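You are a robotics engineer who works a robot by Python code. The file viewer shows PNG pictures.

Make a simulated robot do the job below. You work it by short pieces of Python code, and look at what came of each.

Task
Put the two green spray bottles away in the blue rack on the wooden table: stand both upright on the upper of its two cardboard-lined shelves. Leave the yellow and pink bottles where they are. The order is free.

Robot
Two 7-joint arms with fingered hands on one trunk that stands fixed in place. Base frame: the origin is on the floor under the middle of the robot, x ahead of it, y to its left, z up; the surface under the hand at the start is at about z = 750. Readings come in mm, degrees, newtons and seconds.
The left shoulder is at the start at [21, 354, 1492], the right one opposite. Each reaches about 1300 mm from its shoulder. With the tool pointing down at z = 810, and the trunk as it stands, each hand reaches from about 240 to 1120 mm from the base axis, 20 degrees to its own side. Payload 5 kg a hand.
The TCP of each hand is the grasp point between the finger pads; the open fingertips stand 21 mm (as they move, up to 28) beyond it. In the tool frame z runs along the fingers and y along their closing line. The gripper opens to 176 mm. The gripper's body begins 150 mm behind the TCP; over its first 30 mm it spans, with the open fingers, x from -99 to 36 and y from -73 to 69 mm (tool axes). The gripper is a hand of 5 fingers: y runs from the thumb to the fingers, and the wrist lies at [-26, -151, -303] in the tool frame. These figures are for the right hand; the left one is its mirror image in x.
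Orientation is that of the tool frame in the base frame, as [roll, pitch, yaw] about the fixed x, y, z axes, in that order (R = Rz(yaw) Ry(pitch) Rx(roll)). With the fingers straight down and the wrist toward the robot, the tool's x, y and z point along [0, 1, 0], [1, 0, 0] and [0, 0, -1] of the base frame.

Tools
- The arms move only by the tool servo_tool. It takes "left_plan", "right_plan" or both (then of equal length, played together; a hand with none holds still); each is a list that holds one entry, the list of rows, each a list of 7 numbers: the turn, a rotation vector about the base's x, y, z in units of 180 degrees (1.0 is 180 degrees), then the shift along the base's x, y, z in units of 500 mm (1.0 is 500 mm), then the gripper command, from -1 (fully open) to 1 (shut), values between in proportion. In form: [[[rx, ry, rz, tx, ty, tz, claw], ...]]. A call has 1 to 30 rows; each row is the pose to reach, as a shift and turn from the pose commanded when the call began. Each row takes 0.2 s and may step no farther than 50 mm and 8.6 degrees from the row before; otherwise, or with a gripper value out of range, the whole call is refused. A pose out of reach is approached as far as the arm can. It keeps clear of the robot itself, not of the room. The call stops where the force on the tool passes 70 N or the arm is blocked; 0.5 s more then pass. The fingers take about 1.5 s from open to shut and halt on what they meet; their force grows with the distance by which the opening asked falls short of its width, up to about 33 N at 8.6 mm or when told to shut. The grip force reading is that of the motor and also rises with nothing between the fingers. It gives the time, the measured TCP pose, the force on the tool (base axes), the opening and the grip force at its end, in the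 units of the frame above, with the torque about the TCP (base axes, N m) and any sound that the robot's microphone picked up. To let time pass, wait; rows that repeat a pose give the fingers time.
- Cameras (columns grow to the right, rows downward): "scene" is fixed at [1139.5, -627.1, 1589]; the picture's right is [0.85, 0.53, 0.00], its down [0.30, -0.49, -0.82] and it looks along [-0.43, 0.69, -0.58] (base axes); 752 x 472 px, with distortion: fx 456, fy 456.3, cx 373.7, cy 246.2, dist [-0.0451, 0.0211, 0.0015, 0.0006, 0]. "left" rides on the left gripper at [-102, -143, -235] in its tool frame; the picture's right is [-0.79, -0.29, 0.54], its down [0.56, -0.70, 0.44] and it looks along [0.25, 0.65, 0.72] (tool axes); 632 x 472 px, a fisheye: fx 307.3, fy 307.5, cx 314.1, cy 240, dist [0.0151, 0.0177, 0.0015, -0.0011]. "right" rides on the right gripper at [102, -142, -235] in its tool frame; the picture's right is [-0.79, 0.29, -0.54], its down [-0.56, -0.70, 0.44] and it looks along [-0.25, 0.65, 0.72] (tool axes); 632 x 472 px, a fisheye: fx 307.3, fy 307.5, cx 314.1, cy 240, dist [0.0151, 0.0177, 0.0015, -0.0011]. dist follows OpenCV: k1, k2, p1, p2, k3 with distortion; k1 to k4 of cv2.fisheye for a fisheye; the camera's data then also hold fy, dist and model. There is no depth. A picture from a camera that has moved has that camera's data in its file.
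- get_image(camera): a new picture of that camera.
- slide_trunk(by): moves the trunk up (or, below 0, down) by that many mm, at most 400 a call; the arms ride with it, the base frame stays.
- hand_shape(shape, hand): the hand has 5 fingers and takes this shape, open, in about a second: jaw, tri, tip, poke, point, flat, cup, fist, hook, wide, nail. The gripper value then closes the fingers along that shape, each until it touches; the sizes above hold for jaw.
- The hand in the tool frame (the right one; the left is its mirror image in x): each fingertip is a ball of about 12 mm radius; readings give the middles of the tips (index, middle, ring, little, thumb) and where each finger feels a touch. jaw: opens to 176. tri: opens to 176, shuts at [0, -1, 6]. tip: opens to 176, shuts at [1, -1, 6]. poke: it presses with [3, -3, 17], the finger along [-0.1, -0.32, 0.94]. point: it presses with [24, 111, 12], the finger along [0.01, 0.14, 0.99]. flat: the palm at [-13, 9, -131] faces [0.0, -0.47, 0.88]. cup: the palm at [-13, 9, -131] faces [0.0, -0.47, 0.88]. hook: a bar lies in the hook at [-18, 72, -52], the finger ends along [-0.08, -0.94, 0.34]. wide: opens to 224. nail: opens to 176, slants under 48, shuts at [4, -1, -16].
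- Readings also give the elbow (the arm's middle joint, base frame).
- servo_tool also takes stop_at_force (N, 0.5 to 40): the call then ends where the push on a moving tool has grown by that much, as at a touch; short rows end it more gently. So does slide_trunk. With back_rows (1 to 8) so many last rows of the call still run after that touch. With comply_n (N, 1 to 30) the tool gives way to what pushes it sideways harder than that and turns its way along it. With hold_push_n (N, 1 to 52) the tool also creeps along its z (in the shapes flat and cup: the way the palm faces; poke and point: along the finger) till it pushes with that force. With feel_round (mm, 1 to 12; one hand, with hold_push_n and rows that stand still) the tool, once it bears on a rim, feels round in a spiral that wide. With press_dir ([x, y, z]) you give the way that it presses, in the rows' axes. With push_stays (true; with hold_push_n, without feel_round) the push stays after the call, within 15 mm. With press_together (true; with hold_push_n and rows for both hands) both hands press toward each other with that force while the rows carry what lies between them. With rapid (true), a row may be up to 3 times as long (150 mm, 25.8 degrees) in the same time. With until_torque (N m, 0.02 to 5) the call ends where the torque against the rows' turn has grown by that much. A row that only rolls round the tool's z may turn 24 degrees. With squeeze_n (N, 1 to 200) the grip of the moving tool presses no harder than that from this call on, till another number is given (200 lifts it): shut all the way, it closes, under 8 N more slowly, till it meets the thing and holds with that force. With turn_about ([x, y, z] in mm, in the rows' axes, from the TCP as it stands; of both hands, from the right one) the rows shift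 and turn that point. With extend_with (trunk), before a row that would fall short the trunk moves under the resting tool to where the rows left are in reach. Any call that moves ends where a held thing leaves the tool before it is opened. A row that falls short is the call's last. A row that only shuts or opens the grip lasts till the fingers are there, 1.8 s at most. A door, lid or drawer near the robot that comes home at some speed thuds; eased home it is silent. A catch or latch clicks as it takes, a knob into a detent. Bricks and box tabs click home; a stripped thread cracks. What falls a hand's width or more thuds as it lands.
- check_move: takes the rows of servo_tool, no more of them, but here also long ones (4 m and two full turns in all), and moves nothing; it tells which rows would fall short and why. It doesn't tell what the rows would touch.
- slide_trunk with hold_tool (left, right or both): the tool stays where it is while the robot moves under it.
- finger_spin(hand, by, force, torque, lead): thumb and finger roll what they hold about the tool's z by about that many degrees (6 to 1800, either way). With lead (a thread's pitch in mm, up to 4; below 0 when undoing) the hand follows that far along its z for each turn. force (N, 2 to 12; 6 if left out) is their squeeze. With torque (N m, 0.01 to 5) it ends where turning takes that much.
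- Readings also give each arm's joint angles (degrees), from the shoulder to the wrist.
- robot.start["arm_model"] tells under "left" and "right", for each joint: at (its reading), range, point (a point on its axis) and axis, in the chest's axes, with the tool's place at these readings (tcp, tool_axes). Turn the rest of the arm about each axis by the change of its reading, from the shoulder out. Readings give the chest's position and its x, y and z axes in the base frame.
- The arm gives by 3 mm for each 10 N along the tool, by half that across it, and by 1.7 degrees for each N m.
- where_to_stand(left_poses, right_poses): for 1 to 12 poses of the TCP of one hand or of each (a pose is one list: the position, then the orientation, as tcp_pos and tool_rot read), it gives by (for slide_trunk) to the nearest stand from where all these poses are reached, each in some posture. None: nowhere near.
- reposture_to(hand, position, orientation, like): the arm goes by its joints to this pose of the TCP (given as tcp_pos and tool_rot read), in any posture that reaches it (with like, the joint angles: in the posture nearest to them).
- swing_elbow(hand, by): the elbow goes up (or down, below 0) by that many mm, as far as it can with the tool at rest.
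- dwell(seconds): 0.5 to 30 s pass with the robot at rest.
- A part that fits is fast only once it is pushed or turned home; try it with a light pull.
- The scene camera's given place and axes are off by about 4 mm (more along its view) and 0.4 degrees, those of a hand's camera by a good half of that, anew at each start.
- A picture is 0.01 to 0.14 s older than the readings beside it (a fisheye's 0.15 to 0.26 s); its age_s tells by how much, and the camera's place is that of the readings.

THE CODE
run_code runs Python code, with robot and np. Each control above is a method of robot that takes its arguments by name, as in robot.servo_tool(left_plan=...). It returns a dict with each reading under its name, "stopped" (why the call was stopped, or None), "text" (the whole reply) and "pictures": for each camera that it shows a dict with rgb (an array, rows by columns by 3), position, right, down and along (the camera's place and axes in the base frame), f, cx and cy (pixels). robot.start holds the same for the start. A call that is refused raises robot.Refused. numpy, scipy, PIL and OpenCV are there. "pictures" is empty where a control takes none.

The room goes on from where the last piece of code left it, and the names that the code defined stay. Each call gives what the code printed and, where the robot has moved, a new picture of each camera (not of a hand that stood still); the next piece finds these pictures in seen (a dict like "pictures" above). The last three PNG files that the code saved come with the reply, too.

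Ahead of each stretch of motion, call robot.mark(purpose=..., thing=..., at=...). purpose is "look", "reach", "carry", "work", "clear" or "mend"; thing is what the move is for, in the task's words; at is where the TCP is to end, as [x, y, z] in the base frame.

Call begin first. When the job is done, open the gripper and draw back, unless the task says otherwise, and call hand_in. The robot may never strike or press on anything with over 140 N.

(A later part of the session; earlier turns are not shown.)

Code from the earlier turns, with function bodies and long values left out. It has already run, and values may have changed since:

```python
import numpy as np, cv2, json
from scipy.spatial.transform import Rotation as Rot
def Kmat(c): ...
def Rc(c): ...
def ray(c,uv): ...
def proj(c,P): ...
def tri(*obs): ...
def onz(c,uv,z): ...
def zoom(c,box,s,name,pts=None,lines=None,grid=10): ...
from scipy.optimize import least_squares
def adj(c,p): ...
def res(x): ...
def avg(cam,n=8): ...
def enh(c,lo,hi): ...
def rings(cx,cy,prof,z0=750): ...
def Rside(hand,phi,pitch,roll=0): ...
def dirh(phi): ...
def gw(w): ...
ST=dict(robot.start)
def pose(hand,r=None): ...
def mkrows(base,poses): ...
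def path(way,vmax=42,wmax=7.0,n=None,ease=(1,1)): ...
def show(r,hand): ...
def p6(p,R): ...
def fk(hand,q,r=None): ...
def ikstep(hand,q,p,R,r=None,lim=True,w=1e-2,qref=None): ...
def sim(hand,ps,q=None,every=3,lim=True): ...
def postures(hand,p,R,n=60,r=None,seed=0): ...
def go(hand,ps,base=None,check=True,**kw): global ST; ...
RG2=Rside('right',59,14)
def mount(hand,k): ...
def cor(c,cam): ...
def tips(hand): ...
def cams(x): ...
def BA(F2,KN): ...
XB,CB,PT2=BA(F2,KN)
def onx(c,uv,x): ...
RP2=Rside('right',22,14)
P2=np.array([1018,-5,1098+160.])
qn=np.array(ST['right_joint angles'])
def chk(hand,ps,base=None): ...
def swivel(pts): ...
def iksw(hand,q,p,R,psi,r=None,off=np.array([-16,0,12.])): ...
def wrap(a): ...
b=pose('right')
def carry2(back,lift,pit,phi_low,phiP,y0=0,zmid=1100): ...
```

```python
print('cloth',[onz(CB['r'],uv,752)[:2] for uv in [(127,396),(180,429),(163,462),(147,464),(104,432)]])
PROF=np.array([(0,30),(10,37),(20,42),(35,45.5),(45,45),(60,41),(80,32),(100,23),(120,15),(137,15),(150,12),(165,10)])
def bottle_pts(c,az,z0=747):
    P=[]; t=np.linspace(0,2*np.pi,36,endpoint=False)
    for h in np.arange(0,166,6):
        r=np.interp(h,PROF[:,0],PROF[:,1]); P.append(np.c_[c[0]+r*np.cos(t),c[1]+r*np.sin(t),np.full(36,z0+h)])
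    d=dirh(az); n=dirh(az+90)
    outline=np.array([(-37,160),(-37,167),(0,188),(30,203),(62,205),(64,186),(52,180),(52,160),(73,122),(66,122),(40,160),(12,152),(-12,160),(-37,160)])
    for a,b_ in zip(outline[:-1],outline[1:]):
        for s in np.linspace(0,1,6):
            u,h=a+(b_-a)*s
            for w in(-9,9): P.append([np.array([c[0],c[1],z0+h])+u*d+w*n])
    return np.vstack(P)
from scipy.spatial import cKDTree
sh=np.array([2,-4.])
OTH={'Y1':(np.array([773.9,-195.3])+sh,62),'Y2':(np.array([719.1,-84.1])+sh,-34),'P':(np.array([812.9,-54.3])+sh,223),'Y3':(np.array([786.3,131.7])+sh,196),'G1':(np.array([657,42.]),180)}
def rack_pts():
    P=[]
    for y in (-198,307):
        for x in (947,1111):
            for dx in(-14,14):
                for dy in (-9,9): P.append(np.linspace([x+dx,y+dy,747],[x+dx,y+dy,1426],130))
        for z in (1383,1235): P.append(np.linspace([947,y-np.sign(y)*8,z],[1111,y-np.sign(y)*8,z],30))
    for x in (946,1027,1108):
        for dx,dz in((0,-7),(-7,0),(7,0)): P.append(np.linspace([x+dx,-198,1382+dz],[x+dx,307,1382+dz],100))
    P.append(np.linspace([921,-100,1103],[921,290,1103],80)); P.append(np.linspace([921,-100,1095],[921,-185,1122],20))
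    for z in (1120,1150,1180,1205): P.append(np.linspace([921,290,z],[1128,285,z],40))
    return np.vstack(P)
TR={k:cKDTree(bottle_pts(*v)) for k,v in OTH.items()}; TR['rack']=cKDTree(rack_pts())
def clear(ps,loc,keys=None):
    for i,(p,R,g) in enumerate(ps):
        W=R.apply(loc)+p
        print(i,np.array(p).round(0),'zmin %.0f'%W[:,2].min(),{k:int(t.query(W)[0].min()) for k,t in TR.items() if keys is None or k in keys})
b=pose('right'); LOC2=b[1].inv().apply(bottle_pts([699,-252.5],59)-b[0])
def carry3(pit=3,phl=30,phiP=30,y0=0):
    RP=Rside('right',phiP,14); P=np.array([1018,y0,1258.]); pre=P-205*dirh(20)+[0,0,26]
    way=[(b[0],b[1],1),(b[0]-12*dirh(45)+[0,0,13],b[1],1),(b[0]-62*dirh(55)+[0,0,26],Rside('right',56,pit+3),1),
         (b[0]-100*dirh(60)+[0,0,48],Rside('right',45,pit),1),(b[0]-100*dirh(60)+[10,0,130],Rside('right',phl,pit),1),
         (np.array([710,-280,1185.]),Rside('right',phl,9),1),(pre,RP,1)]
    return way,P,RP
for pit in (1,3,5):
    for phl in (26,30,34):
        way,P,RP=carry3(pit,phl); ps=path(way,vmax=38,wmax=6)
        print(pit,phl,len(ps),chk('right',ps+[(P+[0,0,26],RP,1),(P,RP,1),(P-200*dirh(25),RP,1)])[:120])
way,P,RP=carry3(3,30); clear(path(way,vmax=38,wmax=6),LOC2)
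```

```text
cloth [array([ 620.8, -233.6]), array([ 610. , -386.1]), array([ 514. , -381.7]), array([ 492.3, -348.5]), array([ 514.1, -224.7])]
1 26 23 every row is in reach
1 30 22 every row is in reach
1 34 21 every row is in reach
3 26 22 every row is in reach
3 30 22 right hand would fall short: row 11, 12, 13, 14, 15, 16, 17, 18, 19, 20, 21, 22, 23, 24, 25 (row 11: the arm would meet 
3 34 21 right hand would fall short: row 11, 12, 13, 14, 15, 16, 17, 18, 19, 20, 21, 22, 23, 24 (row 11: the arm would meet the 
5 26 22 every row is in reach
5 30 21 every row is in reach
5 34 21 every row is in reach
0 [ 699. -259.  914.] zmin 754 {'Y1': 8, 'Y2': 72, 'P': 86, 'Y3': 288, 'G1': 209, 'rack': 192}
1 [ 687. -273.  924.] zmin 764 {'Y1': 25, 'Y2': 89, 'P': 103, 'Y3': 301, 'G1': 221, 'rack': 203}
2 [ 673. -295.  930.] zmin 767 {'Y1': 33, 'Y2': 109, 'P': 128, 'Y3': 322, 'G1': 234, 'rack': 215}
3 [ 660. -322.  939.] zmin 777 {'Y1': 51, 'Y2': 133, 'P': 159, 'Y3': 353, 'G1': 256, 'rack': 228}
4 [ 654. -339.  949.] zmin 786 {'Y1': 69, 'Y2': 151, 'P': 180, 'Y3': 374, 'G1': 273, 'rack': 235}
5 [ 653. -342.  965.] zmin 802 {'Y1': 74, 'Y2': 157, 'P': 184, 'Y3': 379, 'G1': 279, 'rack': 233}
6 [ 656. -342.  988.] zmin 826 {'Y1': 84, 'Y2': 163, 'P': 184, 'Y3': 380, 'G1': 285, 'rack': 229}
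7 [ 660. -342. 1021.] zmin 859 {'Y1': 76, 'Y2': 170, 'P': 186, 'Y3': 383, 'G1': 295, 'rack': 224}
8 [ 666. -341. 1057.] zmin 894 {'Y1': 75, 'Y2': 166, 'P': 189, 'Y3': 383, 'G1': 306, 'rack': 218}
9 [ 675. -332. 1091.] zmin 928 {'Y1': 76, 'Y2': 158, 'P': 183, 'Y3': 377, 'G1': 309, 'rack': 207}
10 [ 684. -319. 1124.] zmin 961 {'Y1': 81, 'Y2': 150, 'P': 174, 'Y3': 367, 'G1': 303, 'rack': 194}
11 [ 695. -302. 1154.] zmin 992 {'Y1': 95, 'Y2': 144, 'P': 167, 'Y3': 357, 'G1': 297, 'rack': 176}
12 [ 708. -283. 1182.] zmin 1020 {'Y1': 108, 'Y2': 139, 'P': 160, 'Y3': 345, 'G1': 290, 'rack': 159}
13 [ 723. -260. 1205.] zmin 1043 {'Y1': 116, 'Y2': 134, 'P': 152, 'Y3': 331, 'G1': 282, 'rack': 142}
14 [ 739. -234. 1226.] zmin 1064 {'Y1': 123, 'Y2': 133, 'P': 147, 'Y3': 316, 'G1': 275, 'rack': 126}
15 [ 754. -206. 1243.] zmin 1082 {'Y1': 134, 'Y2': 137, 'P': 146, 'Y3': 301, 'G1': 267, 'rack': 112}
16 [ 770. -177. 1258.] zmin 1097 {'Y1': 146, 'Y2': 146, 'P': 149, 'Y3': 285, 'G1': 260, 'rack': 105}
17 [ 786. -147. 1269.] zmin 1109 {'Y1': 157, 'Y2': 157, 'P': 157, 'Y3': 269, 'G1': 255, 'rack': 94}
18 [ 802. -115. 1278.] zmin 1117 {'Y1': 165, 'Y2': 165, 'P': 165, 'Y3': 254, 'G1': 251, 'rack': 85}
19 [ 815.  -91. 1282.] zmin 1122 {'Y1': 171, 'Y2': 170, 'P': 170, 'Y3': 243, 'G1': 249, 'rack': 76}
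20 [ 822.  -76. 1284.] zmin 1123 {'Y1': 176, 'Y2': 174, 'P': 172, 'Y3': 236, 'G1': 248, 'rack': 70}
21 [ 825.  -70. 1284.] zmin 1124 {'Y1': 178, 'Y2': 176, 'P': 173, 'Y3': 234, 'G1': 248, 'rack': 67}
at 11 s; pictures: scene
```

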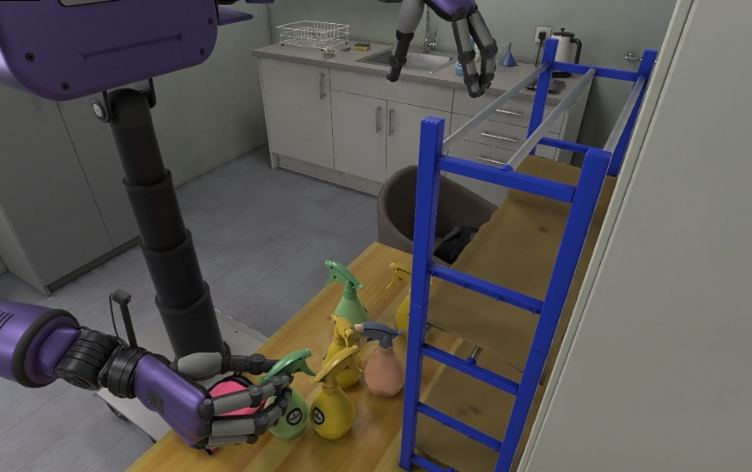

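```python
def carry4(pit,phl,lift,rng=None,phiP=30,y0=0):
    j=(lambda s:rng.normal(0,s)) if rng is not None else (lambda s:0)
    RP=Rside('right',phiP,14); P=np.array([1018,y0,1258.]); pre=P-205*dirh(20)+[0,0,26]
    way=[(b[0],b[1],1),(b[0]-14*dirh(45)+[0,0,12],Rside('right',58.5,13),1),(b[0]-62*dirh(55)+[0,0,lift*.7+j(2)],Rside('right',53+j(1),pit+3+j(.7)),1),
         (b[0]-88*dirh(60)+[0,0,lift+j(3)],Rside('right',40+j(1),pit+j(.7)),1),(b[0]-90*dirh(60)+[8,0,110],Rside('right',phl+j(1),pit+j(.7)),1),
         (np.array([710,-280,1185.]),Rside('right',phl,9),1),(pre,RP,1)]
    return way,P,RP
rng=np.random.default_rng(1)
for pit in (0,2,4,6):
    for phl in (26,30):
        out=[]
        for k in range(5):
            way,P,RP=carry4(pit,phl,32,rng if k else None); ps=path(way,vmax=38,wmax=6)
            out.append('every row' in chk('right',ps+[(P+[0,0,26],RP,1),(P,RP,1),(P-200*dirh(25),RP,1)]))
        print(pit,phl,len(ps),out)
```

```text
0 26 22 [True, True, True, True, True]
0 30 22 [True, True, True, True, True]
2 26 22 [False, True, True, True, True]
2 30 22 [True, True, True, True, True]
4 26 22 [False, False, False, True, False]
4 30 22 [True, False, False, True, False]
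6 26 22 [False, False, False, False, False]
6 30 22 [False, False, False, True, False]
at 11 s; pictures: scene
```

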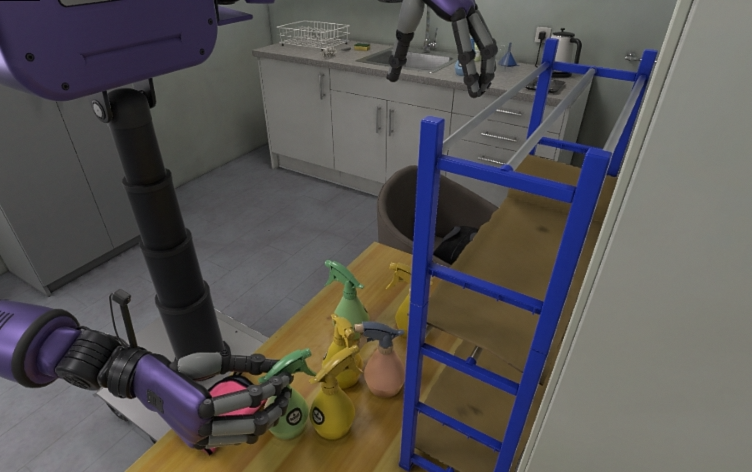

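```python
way,P2,RP2=carry4(0,30,32); ps=path(way,vmax=38,wmax=6)
clear(ps[:8],LOC2,['Y1','Y2'])
mn=min(TR['Y1'].query(R.apply(LOC2)+p)[0].min() for p,R,g in ps)
assert mn>5
robot.mark(purpose='carry',thing='right green spray bottle',at=[float(v) for v in ps[-1][0]])
r=go('right',ps)
```

```text
0 [ 698. -260.  914.] zmin 753 {'Y1': 9, 'Y2': 73}
1 [ 686. -274.  922.] zmin 761 {'Y1': 24, 'Y2': 90}
2 [ 675. -291.  926.] zmin 764 {'Y1': 30, 'Y2': 102}
3 [ 666. -310.  931.] zmin 768 {'Y1': 39, 'Y2': 115}
4 [ 661. -324.  934.] zmin 771 {'Y1': 51, 'Y2': 128}
5 [ 659. -332.  939.] zmin 776 {'Y1': 57, 'Y2': 136}
6 [ 660. -333.  964.] zmin 802 {'Y1': 65, 'Y2': 144}
7 [ 664. -333. 1002.] zmin 839 {'Y1': 63, 'Y2': 154}
time_s: 18.9
left_tcp_pos: [714.3, 308.8, 1315.3]
left_tool_rot: [-180.0, -0.1, 90.1]
left_contact_force: [-1.2, 0.7, 0.6]
left_torque: [0.03, -0.06, 0.03]
left_width: 175.5
left_finger_force: 0.0
left_shape: jaw
left_fingertips: [[-11.2, 100.7, 6.0], [19.5, 99.9, 7.5], [47.1, 101.4, 0.1], [74.9, 97.7, -32.1], [-0.3, -101.4, 4.1]]
left_joint angles: [85.3, 52.5, -66.6, 121.1, 62.7, -92.4, 62.7]
left_elbow: [348.8, 727.4, 1476.6]
right_tcp_pos: [825.7, -69.6, 1282.7]
right_tool_rot: [179.6, -75.9, 30.6]
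right_contact_force: [0.0, 0.3, 0.3]
right_torque: [0.02, 0.05, 0.03]
right_width: 16.6
right_finger_force: 15.4
right_shape: jaw
right_fingertips: [[10.9, 14.6, 7.2], [-19.5, 21.7, 6.1], [-48.6, 21.4, 0.0], [-73.4, 16.7, -22.1], [0.4, -23.5, 4.6]]
right_touch: [[11.0, 4.3, 5.8], [-19.7, 11.6, 9.3], [-52.6, 14.9, 11.4], -, [-2.3, -13.5, 4.3]]
right_joint angles: [100.5, 20.2, -120.5, 120.2, 11.7, -99.2, -157.7]
right_elbow: [494.0, -497.5, 1556.2]
right joints allow a turn about the tool's z of: [330.0, -40.0]
trunk travel left (down, up): [-650.0, 151.0]
chest position: [22.4, -0.4, 1489.7]
chest axes: [[0.9998, 0.0002, -0.0184], [-0.0002, 1.0, 0.0002], [0.0184, -0.0002, 0.9998]]
at 19 s; pictures: scene, right
```

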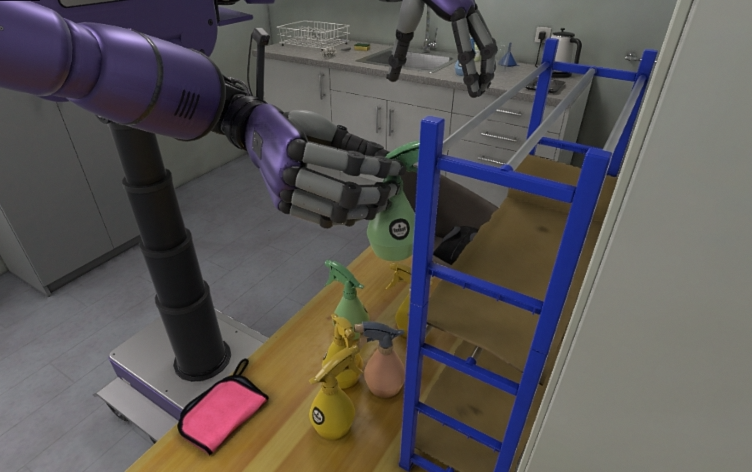

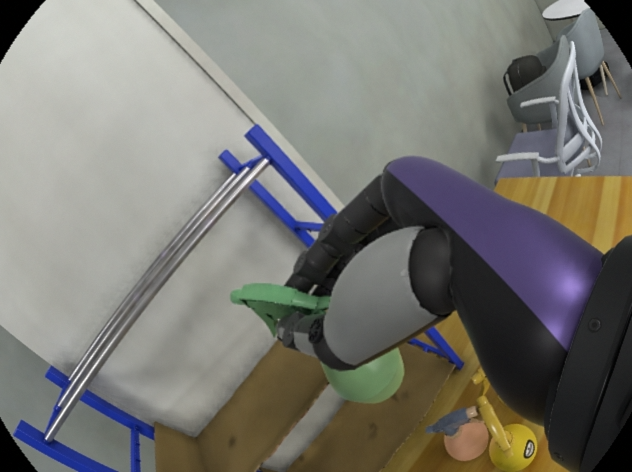

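```python
def cor(c,cam):
    j={'scene':0,'right':1,'left':2}[cam]; p=XB[6*j:6*j+6]
    if cam!='scene':
        R=pose(cam)[1]; p=np.r_[R.apply(p[:3]),R.apply(p[3:])]
    return adj(c,p)
s3,r3,l3=[cor(avg(n,4),n) for n in ('scene','right','left')]
p,R=pose('right')
def held_rings(p,R,b0,c,prof):
    return [R.apply(b0[1].inv().apply(L-b0[0]))+p for L in rings(c[0],c[1],prof,747)]
B2=b
pf=PROF[[0,3,8,9]]
L=held_rings(p,R,B2,[699,-252.5],pf)
print(proj(l3,p))
zoom(s3,(330,120,450,280),7,'a.png',lines=L); zoom(r3,(220,260,420,420),5,'b.png',lines=L); zoom(l3,(480,0,632,200),6,'c.png',lines=L)
```

```text
[[541.7  67.9]]
at 19 s; pictures: a.png, b.png, c.png
```

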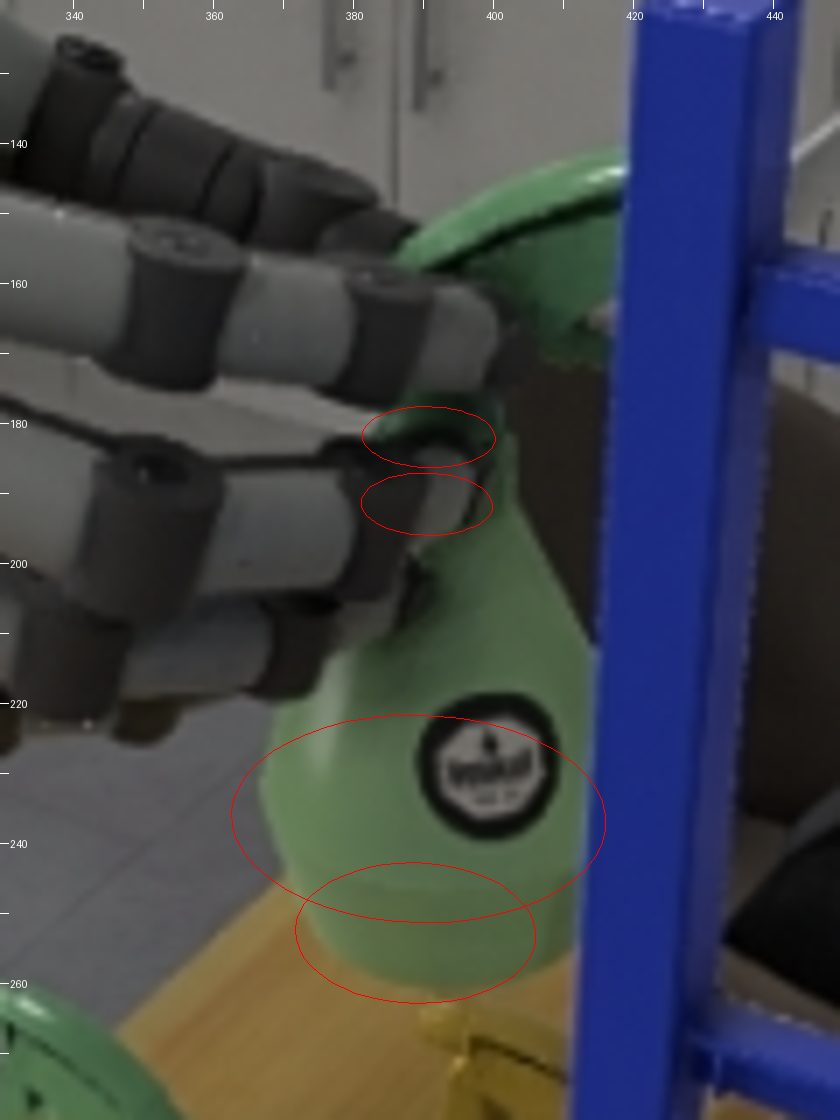

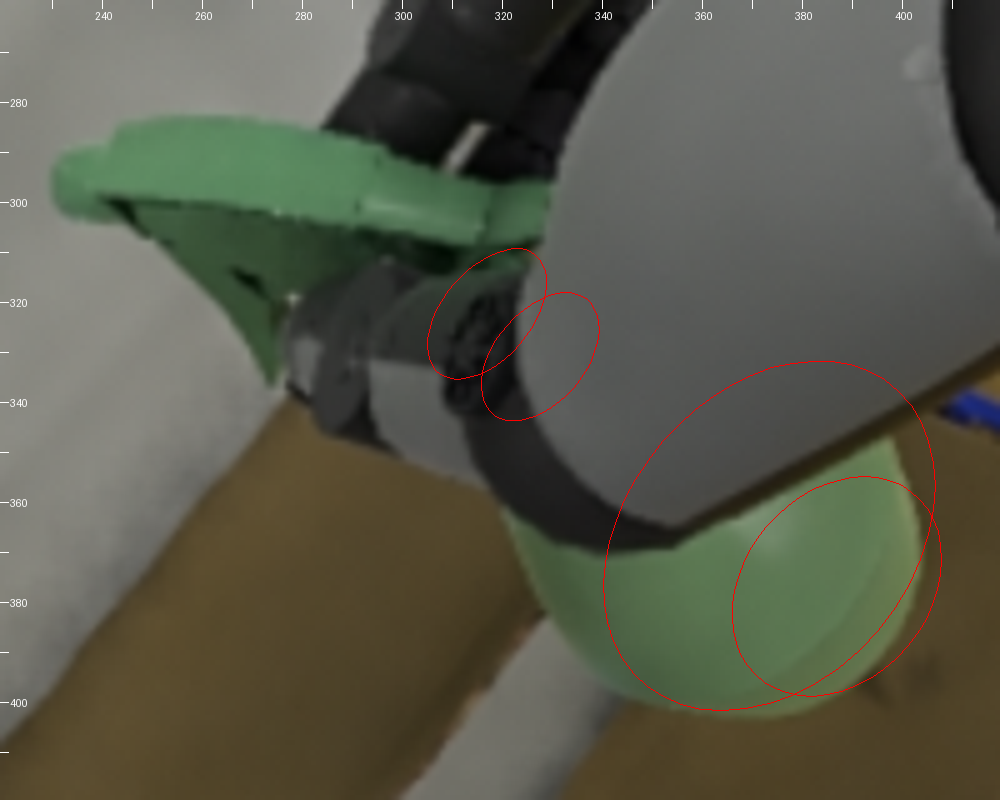

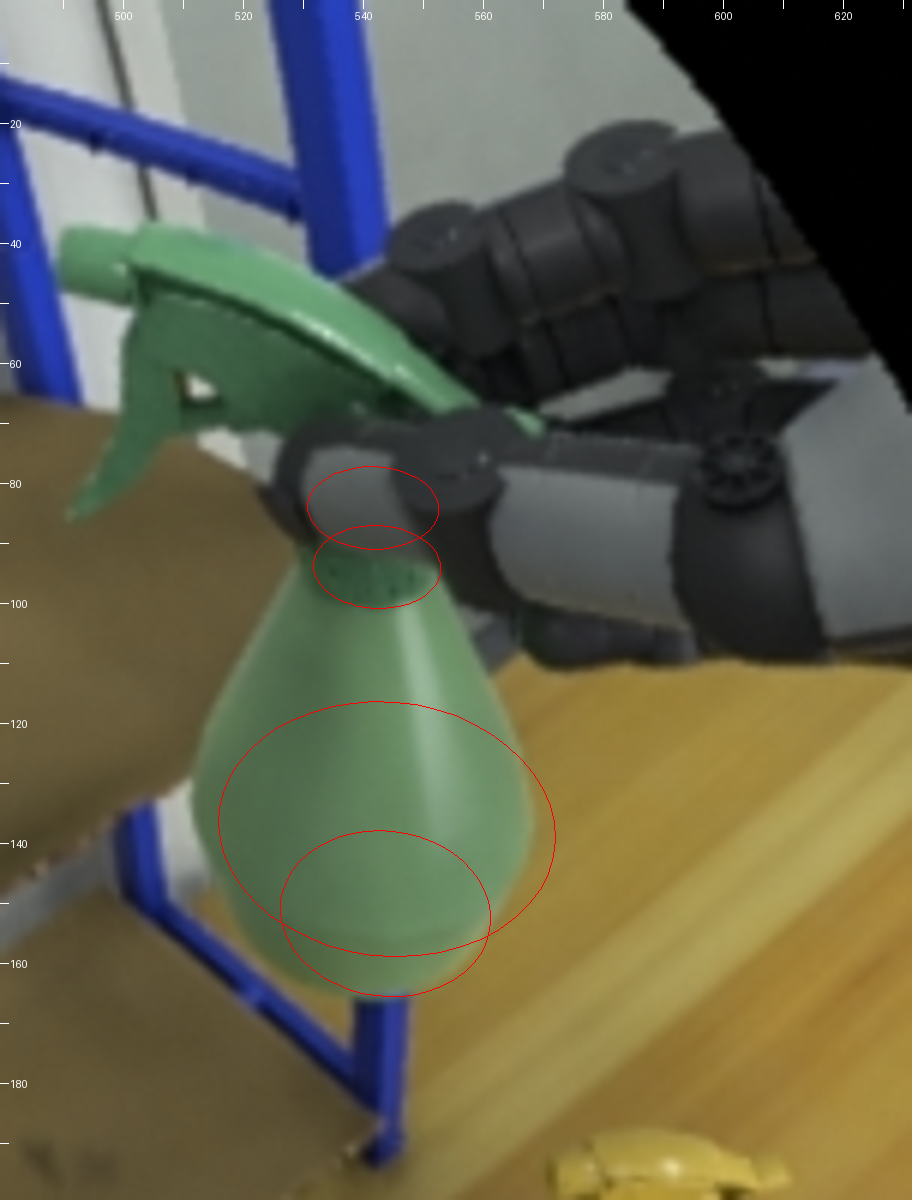

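```python
b=pose('right'); RP2=Rside('right',30,15.5)
P2=np.array([1016,-2,1257.])
way=[(b[0],b[1],1),(P2-55*dirh(20)+[0,0,26],RP2,1),(P2+[0,0,9],RP2,1)]
ps=path(way,vmax=32,wmax=5)
clear(ps,LOC2,['rack'])
robot.mark(purpose='carry',thing='right green spray bottle',at=[float(v) for v in P2])
r=go('right',ps)
if r and not r['stopped']:
    b=pose('right')
    ps=[(np.array([P2[0],P2[1],b[0][2]-3*k]),RP2,1) for k in range(1,7)]
    r=go('right',ps,stop_at_force=2.5)
```

```text
0 [ 833.  -67. 1283.] zmin 1122 {'rack': 61}
1 [ 848.  -62. 1283.] zmin 1122 {'rack': 48}
2 [ 872.  -54. 1283.] zmin 1122 {'rack': 30}
3 [ 899.  -44. 1283.] zmin 1122 {'rack': 19}
4 [ 926.  -34. 1283.] zmin 1122 {'rack': 19}
5 [ 953.  -25. 1283.] zmin 1122 {'rack': 20}
6 [ 980.  -15. 1281.] zmin 1120 {'rack': 30}
7 [1000.   -8. 1273.] zmin 1112 {'rack': 42}
8 [1012.   -4. 1268.] zmin 1107 {'rack': 50}
9 [1016.   -2. 1266.] zmin 1105 {'rack': 53}
time_s: 21.6
left_tcp_pos: [714.6, 309.1, 1314.8]
left_tool_rot: [-180.0, -0.1, 90.1]
left_contact_force: [0.6, -0.1, -0.9]
left_torque: [0.01, 0.0, 0.01]
left_width: 175.5
left_finger_force: 0.1
left_shape: jaw
left_fingertips: [[-11.2, 100.7, 6.0], [19.5, 99.9, 7.5], [47.1, 101.4, 0.1], [74.9, 97.7, -32.1], [-0.3, -101.4, 4.1]]
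left_joint angles: [85.3, 52.5, -66.6, 121.1, 62.7, -92.4, 62.7]
left_elbow: [351.2, 729.6, 1476.4]
right_tcp_pos: [1015.0, -0.4, 1266.0]
right_tool_rot: [179.8, -74.7, 30.4]
right_contact_force: [-1.6, -0.7, -1.5]
right_torque: [0.01, 0.0, 0.03]
right_width: 16.8
right_finger_force: 15.0
right_shape: jaw
right_fingertips: [[10.9, 14.6, 7.2], [-19.5, 21.7, 6.1], [-47.1, 21.0, 1.3], [-73.4, 16.7, -22.1], [-0.2, -24.1, 4.9]]
right_touch: [[11.8, 4.2, 6.3], [-20.5, 12.8, 8.7], [-52.8, 13.9, 10.4], -, [-1.9, -14.1, 4.2]]
right_joint angles: [97.0, 10.3, -118.1, 88.5, 15.1, -78.3, -164.2]
right_elbow: [519.5, -411.4, 1534.6]
right joints allow a turn about the tool's z of: [310.0, -50.0]
trunk travel left (down, up): [-650.0, 151.0]
chest position: [22.8, -0.3, 1489.8]
chest axes: [[0.9998, 0.0002, -0.0188], [-0.0002, 1.0, 0.0], [0.0188, 0.0, 0.9998]]
time_s: 23.2
left_tcp_pos: [714.6, 309.2, 1314.8]
left_tool_rot: [-180.0, -0.1, 90.1]
left_contact_force: [0.3, -0.2, 0.6]
left_torque: [0.03, 0.0, -0.03]
left_width: 175.5
left_finger_force: 0.1
left_shape: jaw
left_fingertips: [[-11.2, 100.7, 6.0], [19.5, 99.9, 7.5], [47.1, 101.4, 0.1], [74.9, 97.7, -32.1], [-0.3, -101.4, 4.1]]
left_joint angles: [85.3, 52.5, -66.6, 121.1, 62.7, -92.4, 62.7]
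left_elbow: [351.2, 729.6, 1476.4]
right_tcp_pos: [1017.2, -2.3, 1250.5]
right_tool_rot: [179.7, -74.3, 30.1]
right_contact_force: [0.1, 0.0, 1.9]
right_torque: [-0.09, 0.01, 0.0]
right_width: 17.7
right_finger_force: 15.4
right_shape: jaw
right_fingertips: [[10.9, 14.6, 7.2], [-19.5, 21.7, 6.1], [-47.1, 21.0, 1.3], [-73.4, 16.7, -22.1], [1.7, -24.3, 4.9]]
right_touch: [[10.7, 4.0, 6.0], [-20.0, 12.8, 9.9], [-53.1, 15.1, 11.3], -, [-1.9, -13.9, 4.0]]
right_joint angles: [96.0, 9.9, -118.6, 87.5, 14.9, -78.3, -164.0]
right_elbow: [519.3, -404.9, 1524.9]
right joints allow a turn about the tool's z of: [310.0, -50.0]
trunk travel left (down, up): [-650.0, 151.0]
chest position: [22.8, -0.3, 1489.9]
chest axes: [[0.9998, 0.0001, -0.0188], [-0.0001, 1.0, 0.0], [0.0188, 0.0, 0.9998]]
at 23 s; pictures: scene, right
```

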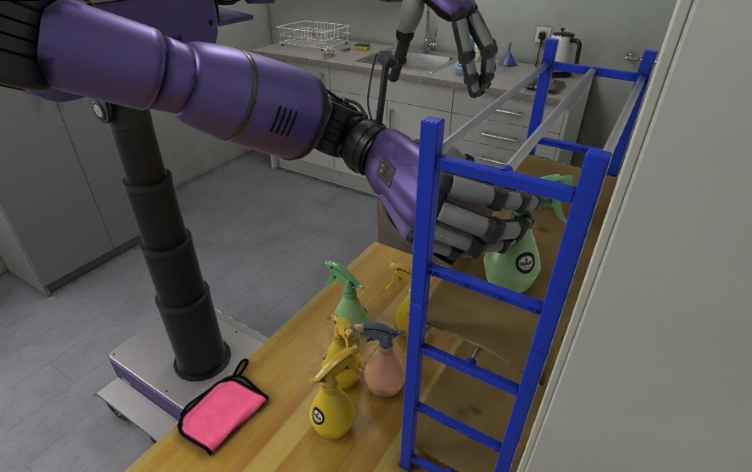

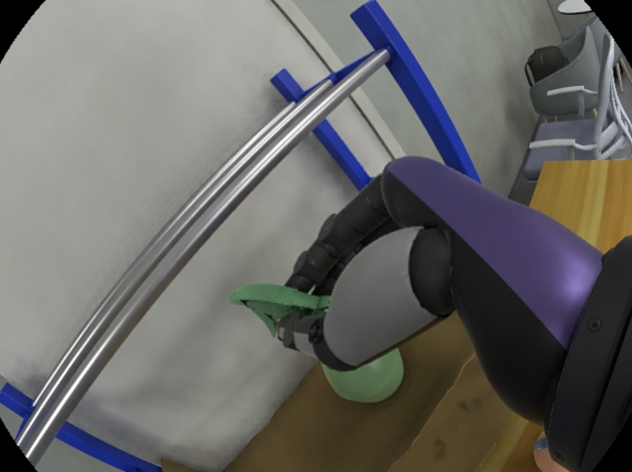

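```python
print(r['stopped'])
r=robot.dwell(seconds=0.5); ST.update({k:v for k,v in r.items() if k!='pictures'})
print('\n'.join(l for l in r['text'].split('\n') if not l.startswith('left') or 'mean' in l))
s4,l4=[cor(avg(n,4),n) for n in ('scene','left')]
p,R=pose('right'); c=p[:2]+3*dirh(30)[:2]+3*dirh(120)[:2]
L=rings(c[0],c[1],pf,p[2]-160)
zoom(s4,(460,150,600,320),6,'a.png',lines=L); zoom(l4,(380,0,560,180),6,'c.png',lines=L)
```

```text
None
time_s: 23.7
left_mean force: [0.1, 0.05, -0.17]
right_tcp_pos: [1017.0, -2.2, 1250.4]
right_tool_rot: [179.3, -74.2, 30.4]
right_contact_force: [-0.4, -0.4, 2.8]
right_mean force: [0.6, -0.06, 2.2]
right_torque: [-0.04, 0.01, 0.02]
right_width: 17.7
right_finger_force: 15.1
right_shape: jaw
right_fingertips: [[10.9, 14.6, 7.2], [-19.5, 21.7, 6.1], [-47.1, 21.0, 1.3], [-73.4, 16.7, -22.1], [1.7, -24.3, 4.9]]
right_touch: [[11.6, 3.3, 6.7], [-19.7, 12.9, 9.0], [-52.9, 15.5, 10.9], -, [-1.1, -13.5, 3.1]]
right_joint angles: [96.0, 9.8, -118.6, 87.5, 14.9, -78.3, -164.0]
right_elbow: [519.4, -406.3, 1523.8]
trunk travel left (down, up): [-650.0, 151.0]
chest position: [22.7, -0.2, 1489.9]
chest axes: [[0.9998, 0.0001, -0.0187], [-0.0001, 1.0, -0.0001], [0.0187, 0.0001, 0.9998]]
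at 24 s; pictures: scene, a.png, c.png
```

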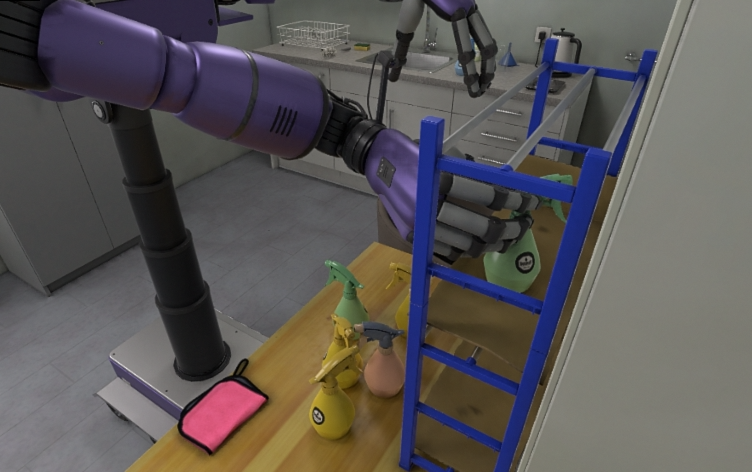

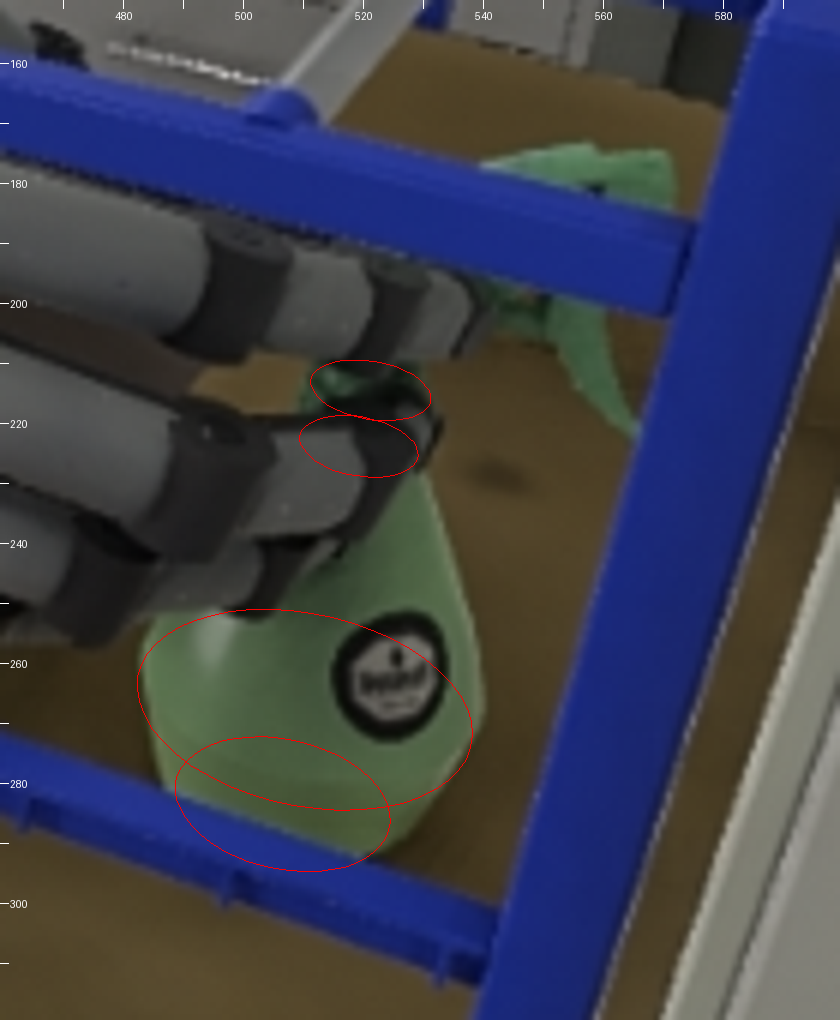

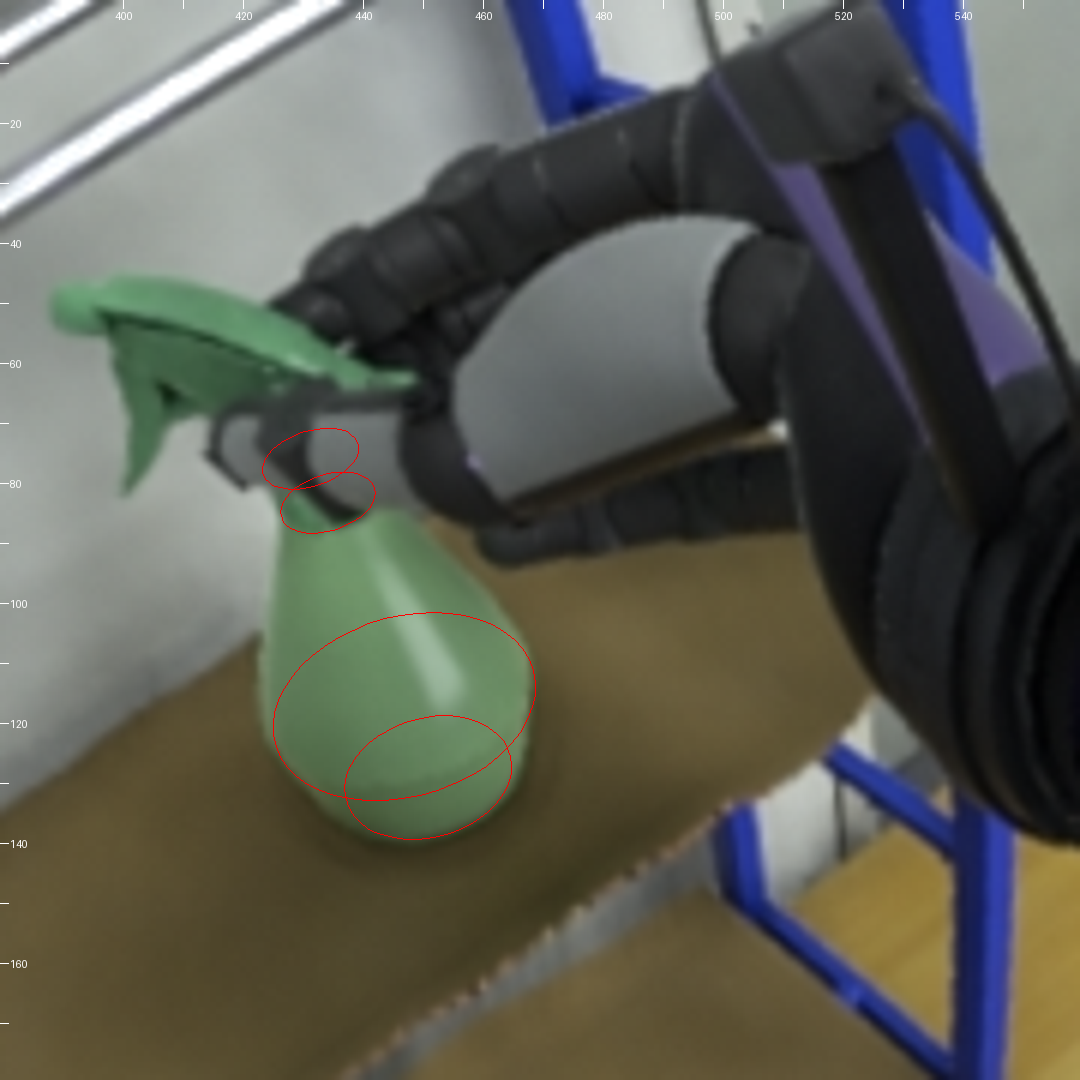

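```python
b=pose('right')
robot.mark(purpose='clear',thing='right green spray bottle',at=[float(v) for v in b[0]])
r=robot.servo_tool(right_plan=[[[0,0,0,0,0,0,gw(36)],[0,0,0,0,0,0,gw(86)]]]); ST.update({k:v for k,v in r.items() if k!='pictures'})
print('\n'.join(l for l in r['text'].split('\n') if not l.startswith('left')))
s4,l4=[cor(avg(n,3),n) for n in ('scene','left')]
zoom(s4,(460,150,600,320),5,'a.png',lines=L); zoom(l4,(380,0,560,180),5,'c.png',lines=L)
```

```text
time_s: 26.3
right_tcp_pos: [1016.3, -4.4, 1249.5]
right_tool_rot: [-179.7, -74.1, 29.4]
right_contact_force: [0.6, 0.4, 0.1]
right_mean force: [0.26, 0.16, 0.6]
right_torque: [0.01, 0.01, -0.02]
right_width: 83.2
right_finger_force: 0.1
right_shape: jaw
right_fingertips: [[11.2, 55.9, 7.2], [-18.9, 55.1, 5.6], [-47.5, 56.1, 0.5], [-74.8, 59.7, -20.9], [-0.1, -56.8, 5.5]]
right_joint angles: [96.0, 9.9, -118.5, 87.6, 15.0, -78.3, -164.0]
right_elbow: [514.9, -410.8, 1522.2]
right joints allow a turn about the tool's z of: [310.0, -50.0]
trunk travel left (down, up): [-650.0, 151.0]
chest position: [22.8, -0.3, 1489.8]
chest axes: [[0.9998, 0.0001, -0.0189], [-0.0001, 1.0, -0.0001], [0.0189, 0.0001, 0.9998]]
at 26 s; pictures: scene, right, a.png, c.png
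```

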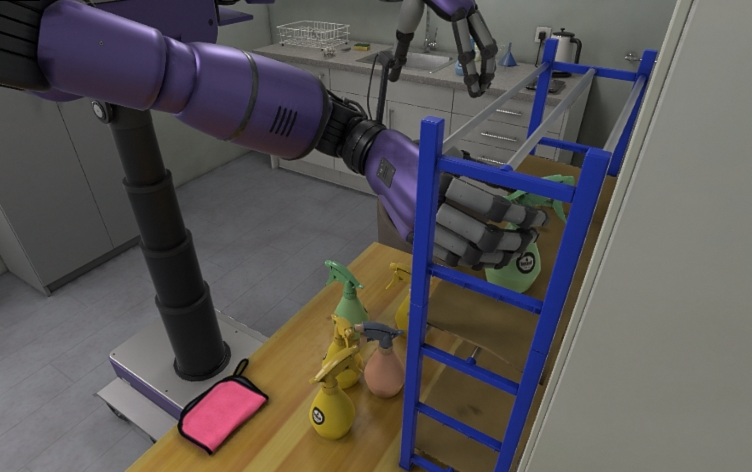

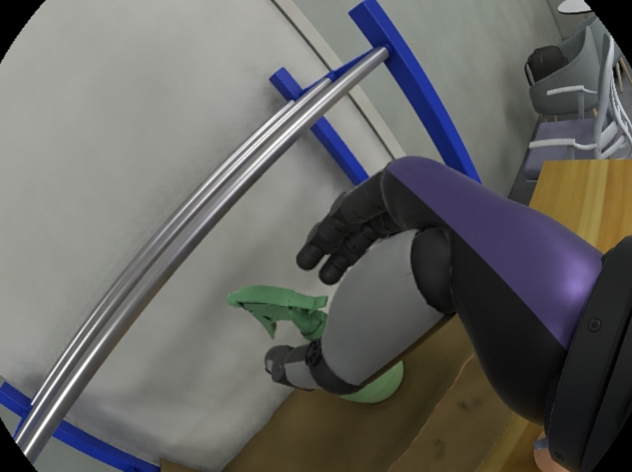

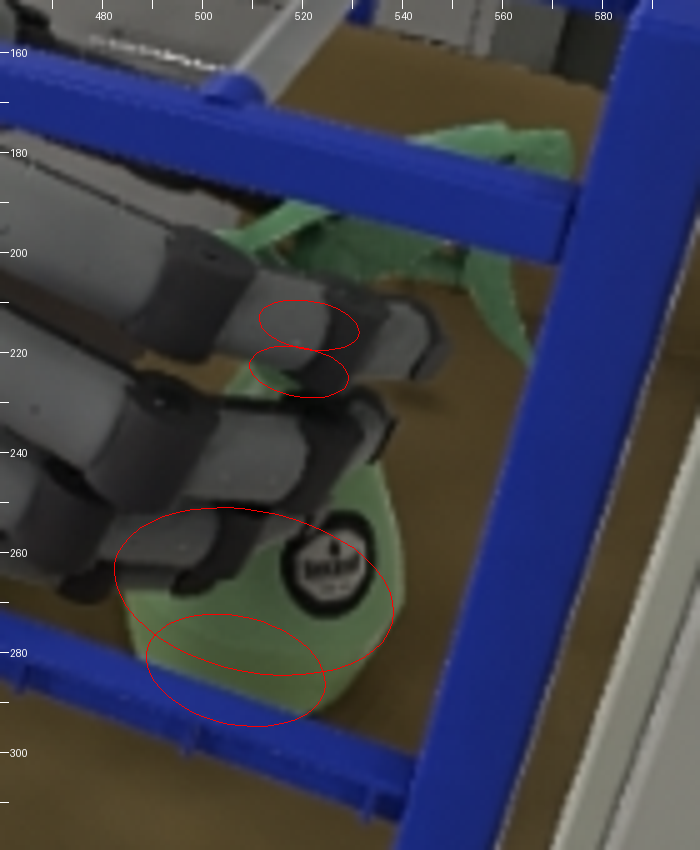

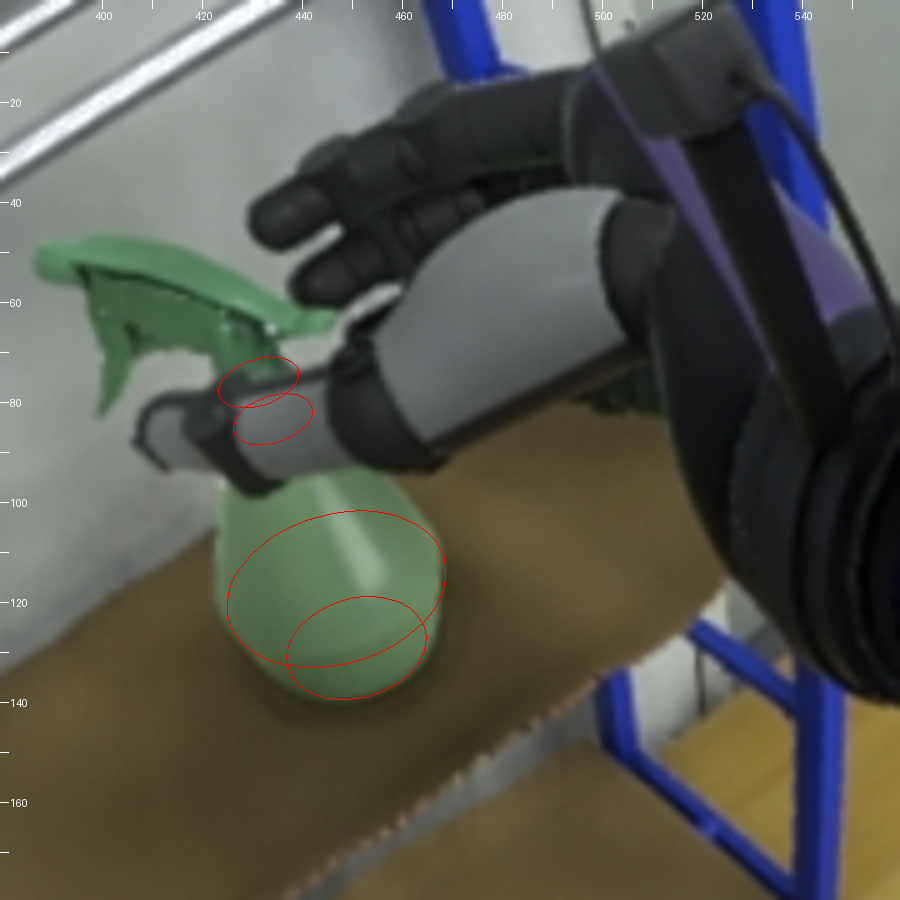

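```python
def hand_pts(hand,w):
    P=[]
    def cap(a,b_,r):
        a,b_=np.array(a,float),np.array(b_,float); U=Rot.random(26,random_state=0).apply([0,0,1.])
        for s in np.linspace(0,1,max(2,int(np.linalg.norm(b_-a)/10))): P.append(a+(b_-a)*s+r*U)
    yt=w/2+12
    for x,zt,dy in((11,7,0),(-19,7,6),(-48,0,3),(-75,-22,0)):
        pip=(x*1.05,0.6*yt+36+dy,zt-52); cap((x,yt,zt),pip,13); cap(pip,(x*1.05,55,-128),15)
    cap((0,-w/2-14,5),(0,-w*.42-22,-28),14); cap((0,-w*.42-22,-28),(0,-w*.25-35,-85),15); cap((0,-w*.25-35,-85),(5,-55,-150),27)
    for x in np.linspace(-99,38,10):
        for z in(-140,-180):
            for y in np.linspace(-73,69,10): P.append([[x,y,z]])
    cap((-26,-60,-200),(-26,-151,-303),55); cap((102,-142,-235),(60,-140,-270),25)
    P=np.vstack(P)
    if hand=='left': P=P*[-1,1,1]
    return P
TR['G2']=cKDTree(bottle_pts([1020,2],31,1091))
b=pose('right'); park=np.array([725,-330,1290.])
way=[(b[0],b[1],gw(86)),(b[0]-80*dirh(29)+[0,0,6],b[1],gw(86)),(np.array([835,-100,1272.]),Rside('right',32,17),gw(110)),(park,Rside('right',42,22),-1)]
ps=path(way,vmax=40,wmax=6)
clear(ps,hand_pts('right',110),['rack','G2'])
print(chk('right',ps))
```

```text
0 [1008.   -9. 1250.] zmin 1173 {'rack': 50, 'G2': 40}
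1 [ 989.  -20. 1251.] zmin 1174 {'rack': 42, 'G2': 44}
2 [ 959.  -36. 1254.] zmin 1177 {'rack': 31, 'G2': 51}
3 [ 925.  -53. 1258.] zmin 1181 {'rack': 28, 'G2': 75}
4 [ 890.  -68. 1263.] zmin 1186 {'rack': 36, 'G2': 103}
5 [ 855.  -85. 1269.] zmin 1192 {'rack': 49, 'G2': 136}
6 [ 826. -109. 1273.] zmin 1197 {'rack': 56, 'G2': 173}
7 [ 801. -138. 1277.] zmin 1202 {'rack': 74, 'G2': 210}
8 [ 779. -170. 1281.] zmin 1206 {'rack': 95, 'G2': 246}
9 [ 761. -204. 1284.] zmin 1209 {'rack': 119, 'G2': 281}
10 [ 746. -239. 1286.] zmin 1213 {'rack': 146, 'G2': 313}
11 [ 734. -276. 1288.] zmin 1215 {'rack': 174, 'G2': 344}
12 [ 728. -305. 1289.] zmin 1217 {'rack': 196, 'G2': 367}
13 [ 726. -323. 1290.] zmin 1218 {'rack': 209, 'G2': 381}
14 [ 725. -330. 1290.] zmin 1218 {'rack': 214, 'G2': 386}
every row is in reach
at 26 s; pictures: scene
```

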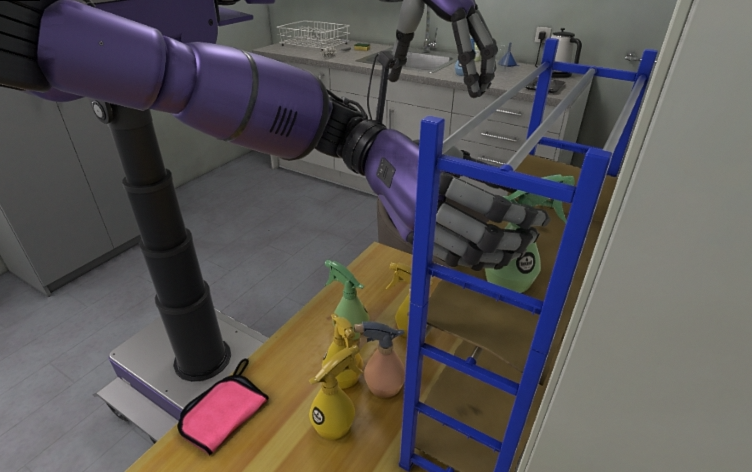

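```python
park=np.array([700,-340,1300.])
way=[(b[0],b[1],gw(86)),(b[0]-65*dirh(27)+[0,0,5],b[1],gw(86)),(np.array([825,-85,1272.]),Rside('right',31,17),gw(100)),(park,Rside('right',42,22),-1)]
ps=path(way,vmax=40,wmax=6)
hp=hand_pts('right',100); print(min(TR['rack'].query(R.apply(hp)+p)[0].min() for p,R,g in ps))
robot.mark(purpose='clear',thing='right green spray bottle',at=[float(v) for v in park])
r=go('right',ps)
```

```text
37.05067539740313
time_s: 30.1
left_tcp_pos: [714.4, 309.3, 1314.8]
left_tool_rot: [-180.0, -0.1, 90.2]
left_contact_force: [-0.2, -0.4, 0.0]
left_torque: [0.0, 0.0, 0.0]
left_width: 175.5
left_finger_force: 0.1
left_shape: jaw
left_fingertips: [[-11.2, 100.7, 6.0], [19.5, 99.9, 7.5], [47.1, 101.4, 0.1], [74.9, 97.7, -32.1], [-0.3, -101.4, 4.1]]
left_joint angles: [85.4, 52.6, -66.8, 121.1, 62.7, -92.2, 62.8]
left_elbow: [350.6, 732.8, 1474.3]
right_tcp_pos: [700.4, -337.1, 1298.2]
right_tool_rot: [-179.7, -68.6, 41.5]
right_contact_force: [-0.1, -0.6, 0.4]
right_torque: [0.01, 0.04, -0.06]
right_width: 168.8
right_finger_force: 0.1
right_shape: jaw
right_fingertips: [[11.0, 100.1, 5.6], [-18.6, 100.1, 7.0], [-47.5, 100.6, -1.1], [-75.3, 97.7, -33.1], [0.4, -101.0, 3.6]]
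right_joint angles: [125.7, 67.6, -147.3, 144.7, -4.6, -65.8, -173.6]
right_elbow: [208.8, -806.9, 1585.3]
right joints allow a turn about the tool's z of: [180.0, 0.0]
trunk travel left (down, up): [-650.0, 151.0]
chest position: [22.3, -0.2, 1490.2]
chest axes: [[0.9998, 0.0001, -0.0185], [-0.0001, 1.0, -0.0001], [0.0185, 0.0001, 0.9998]]
at 30 s; pictures: scene, right
```

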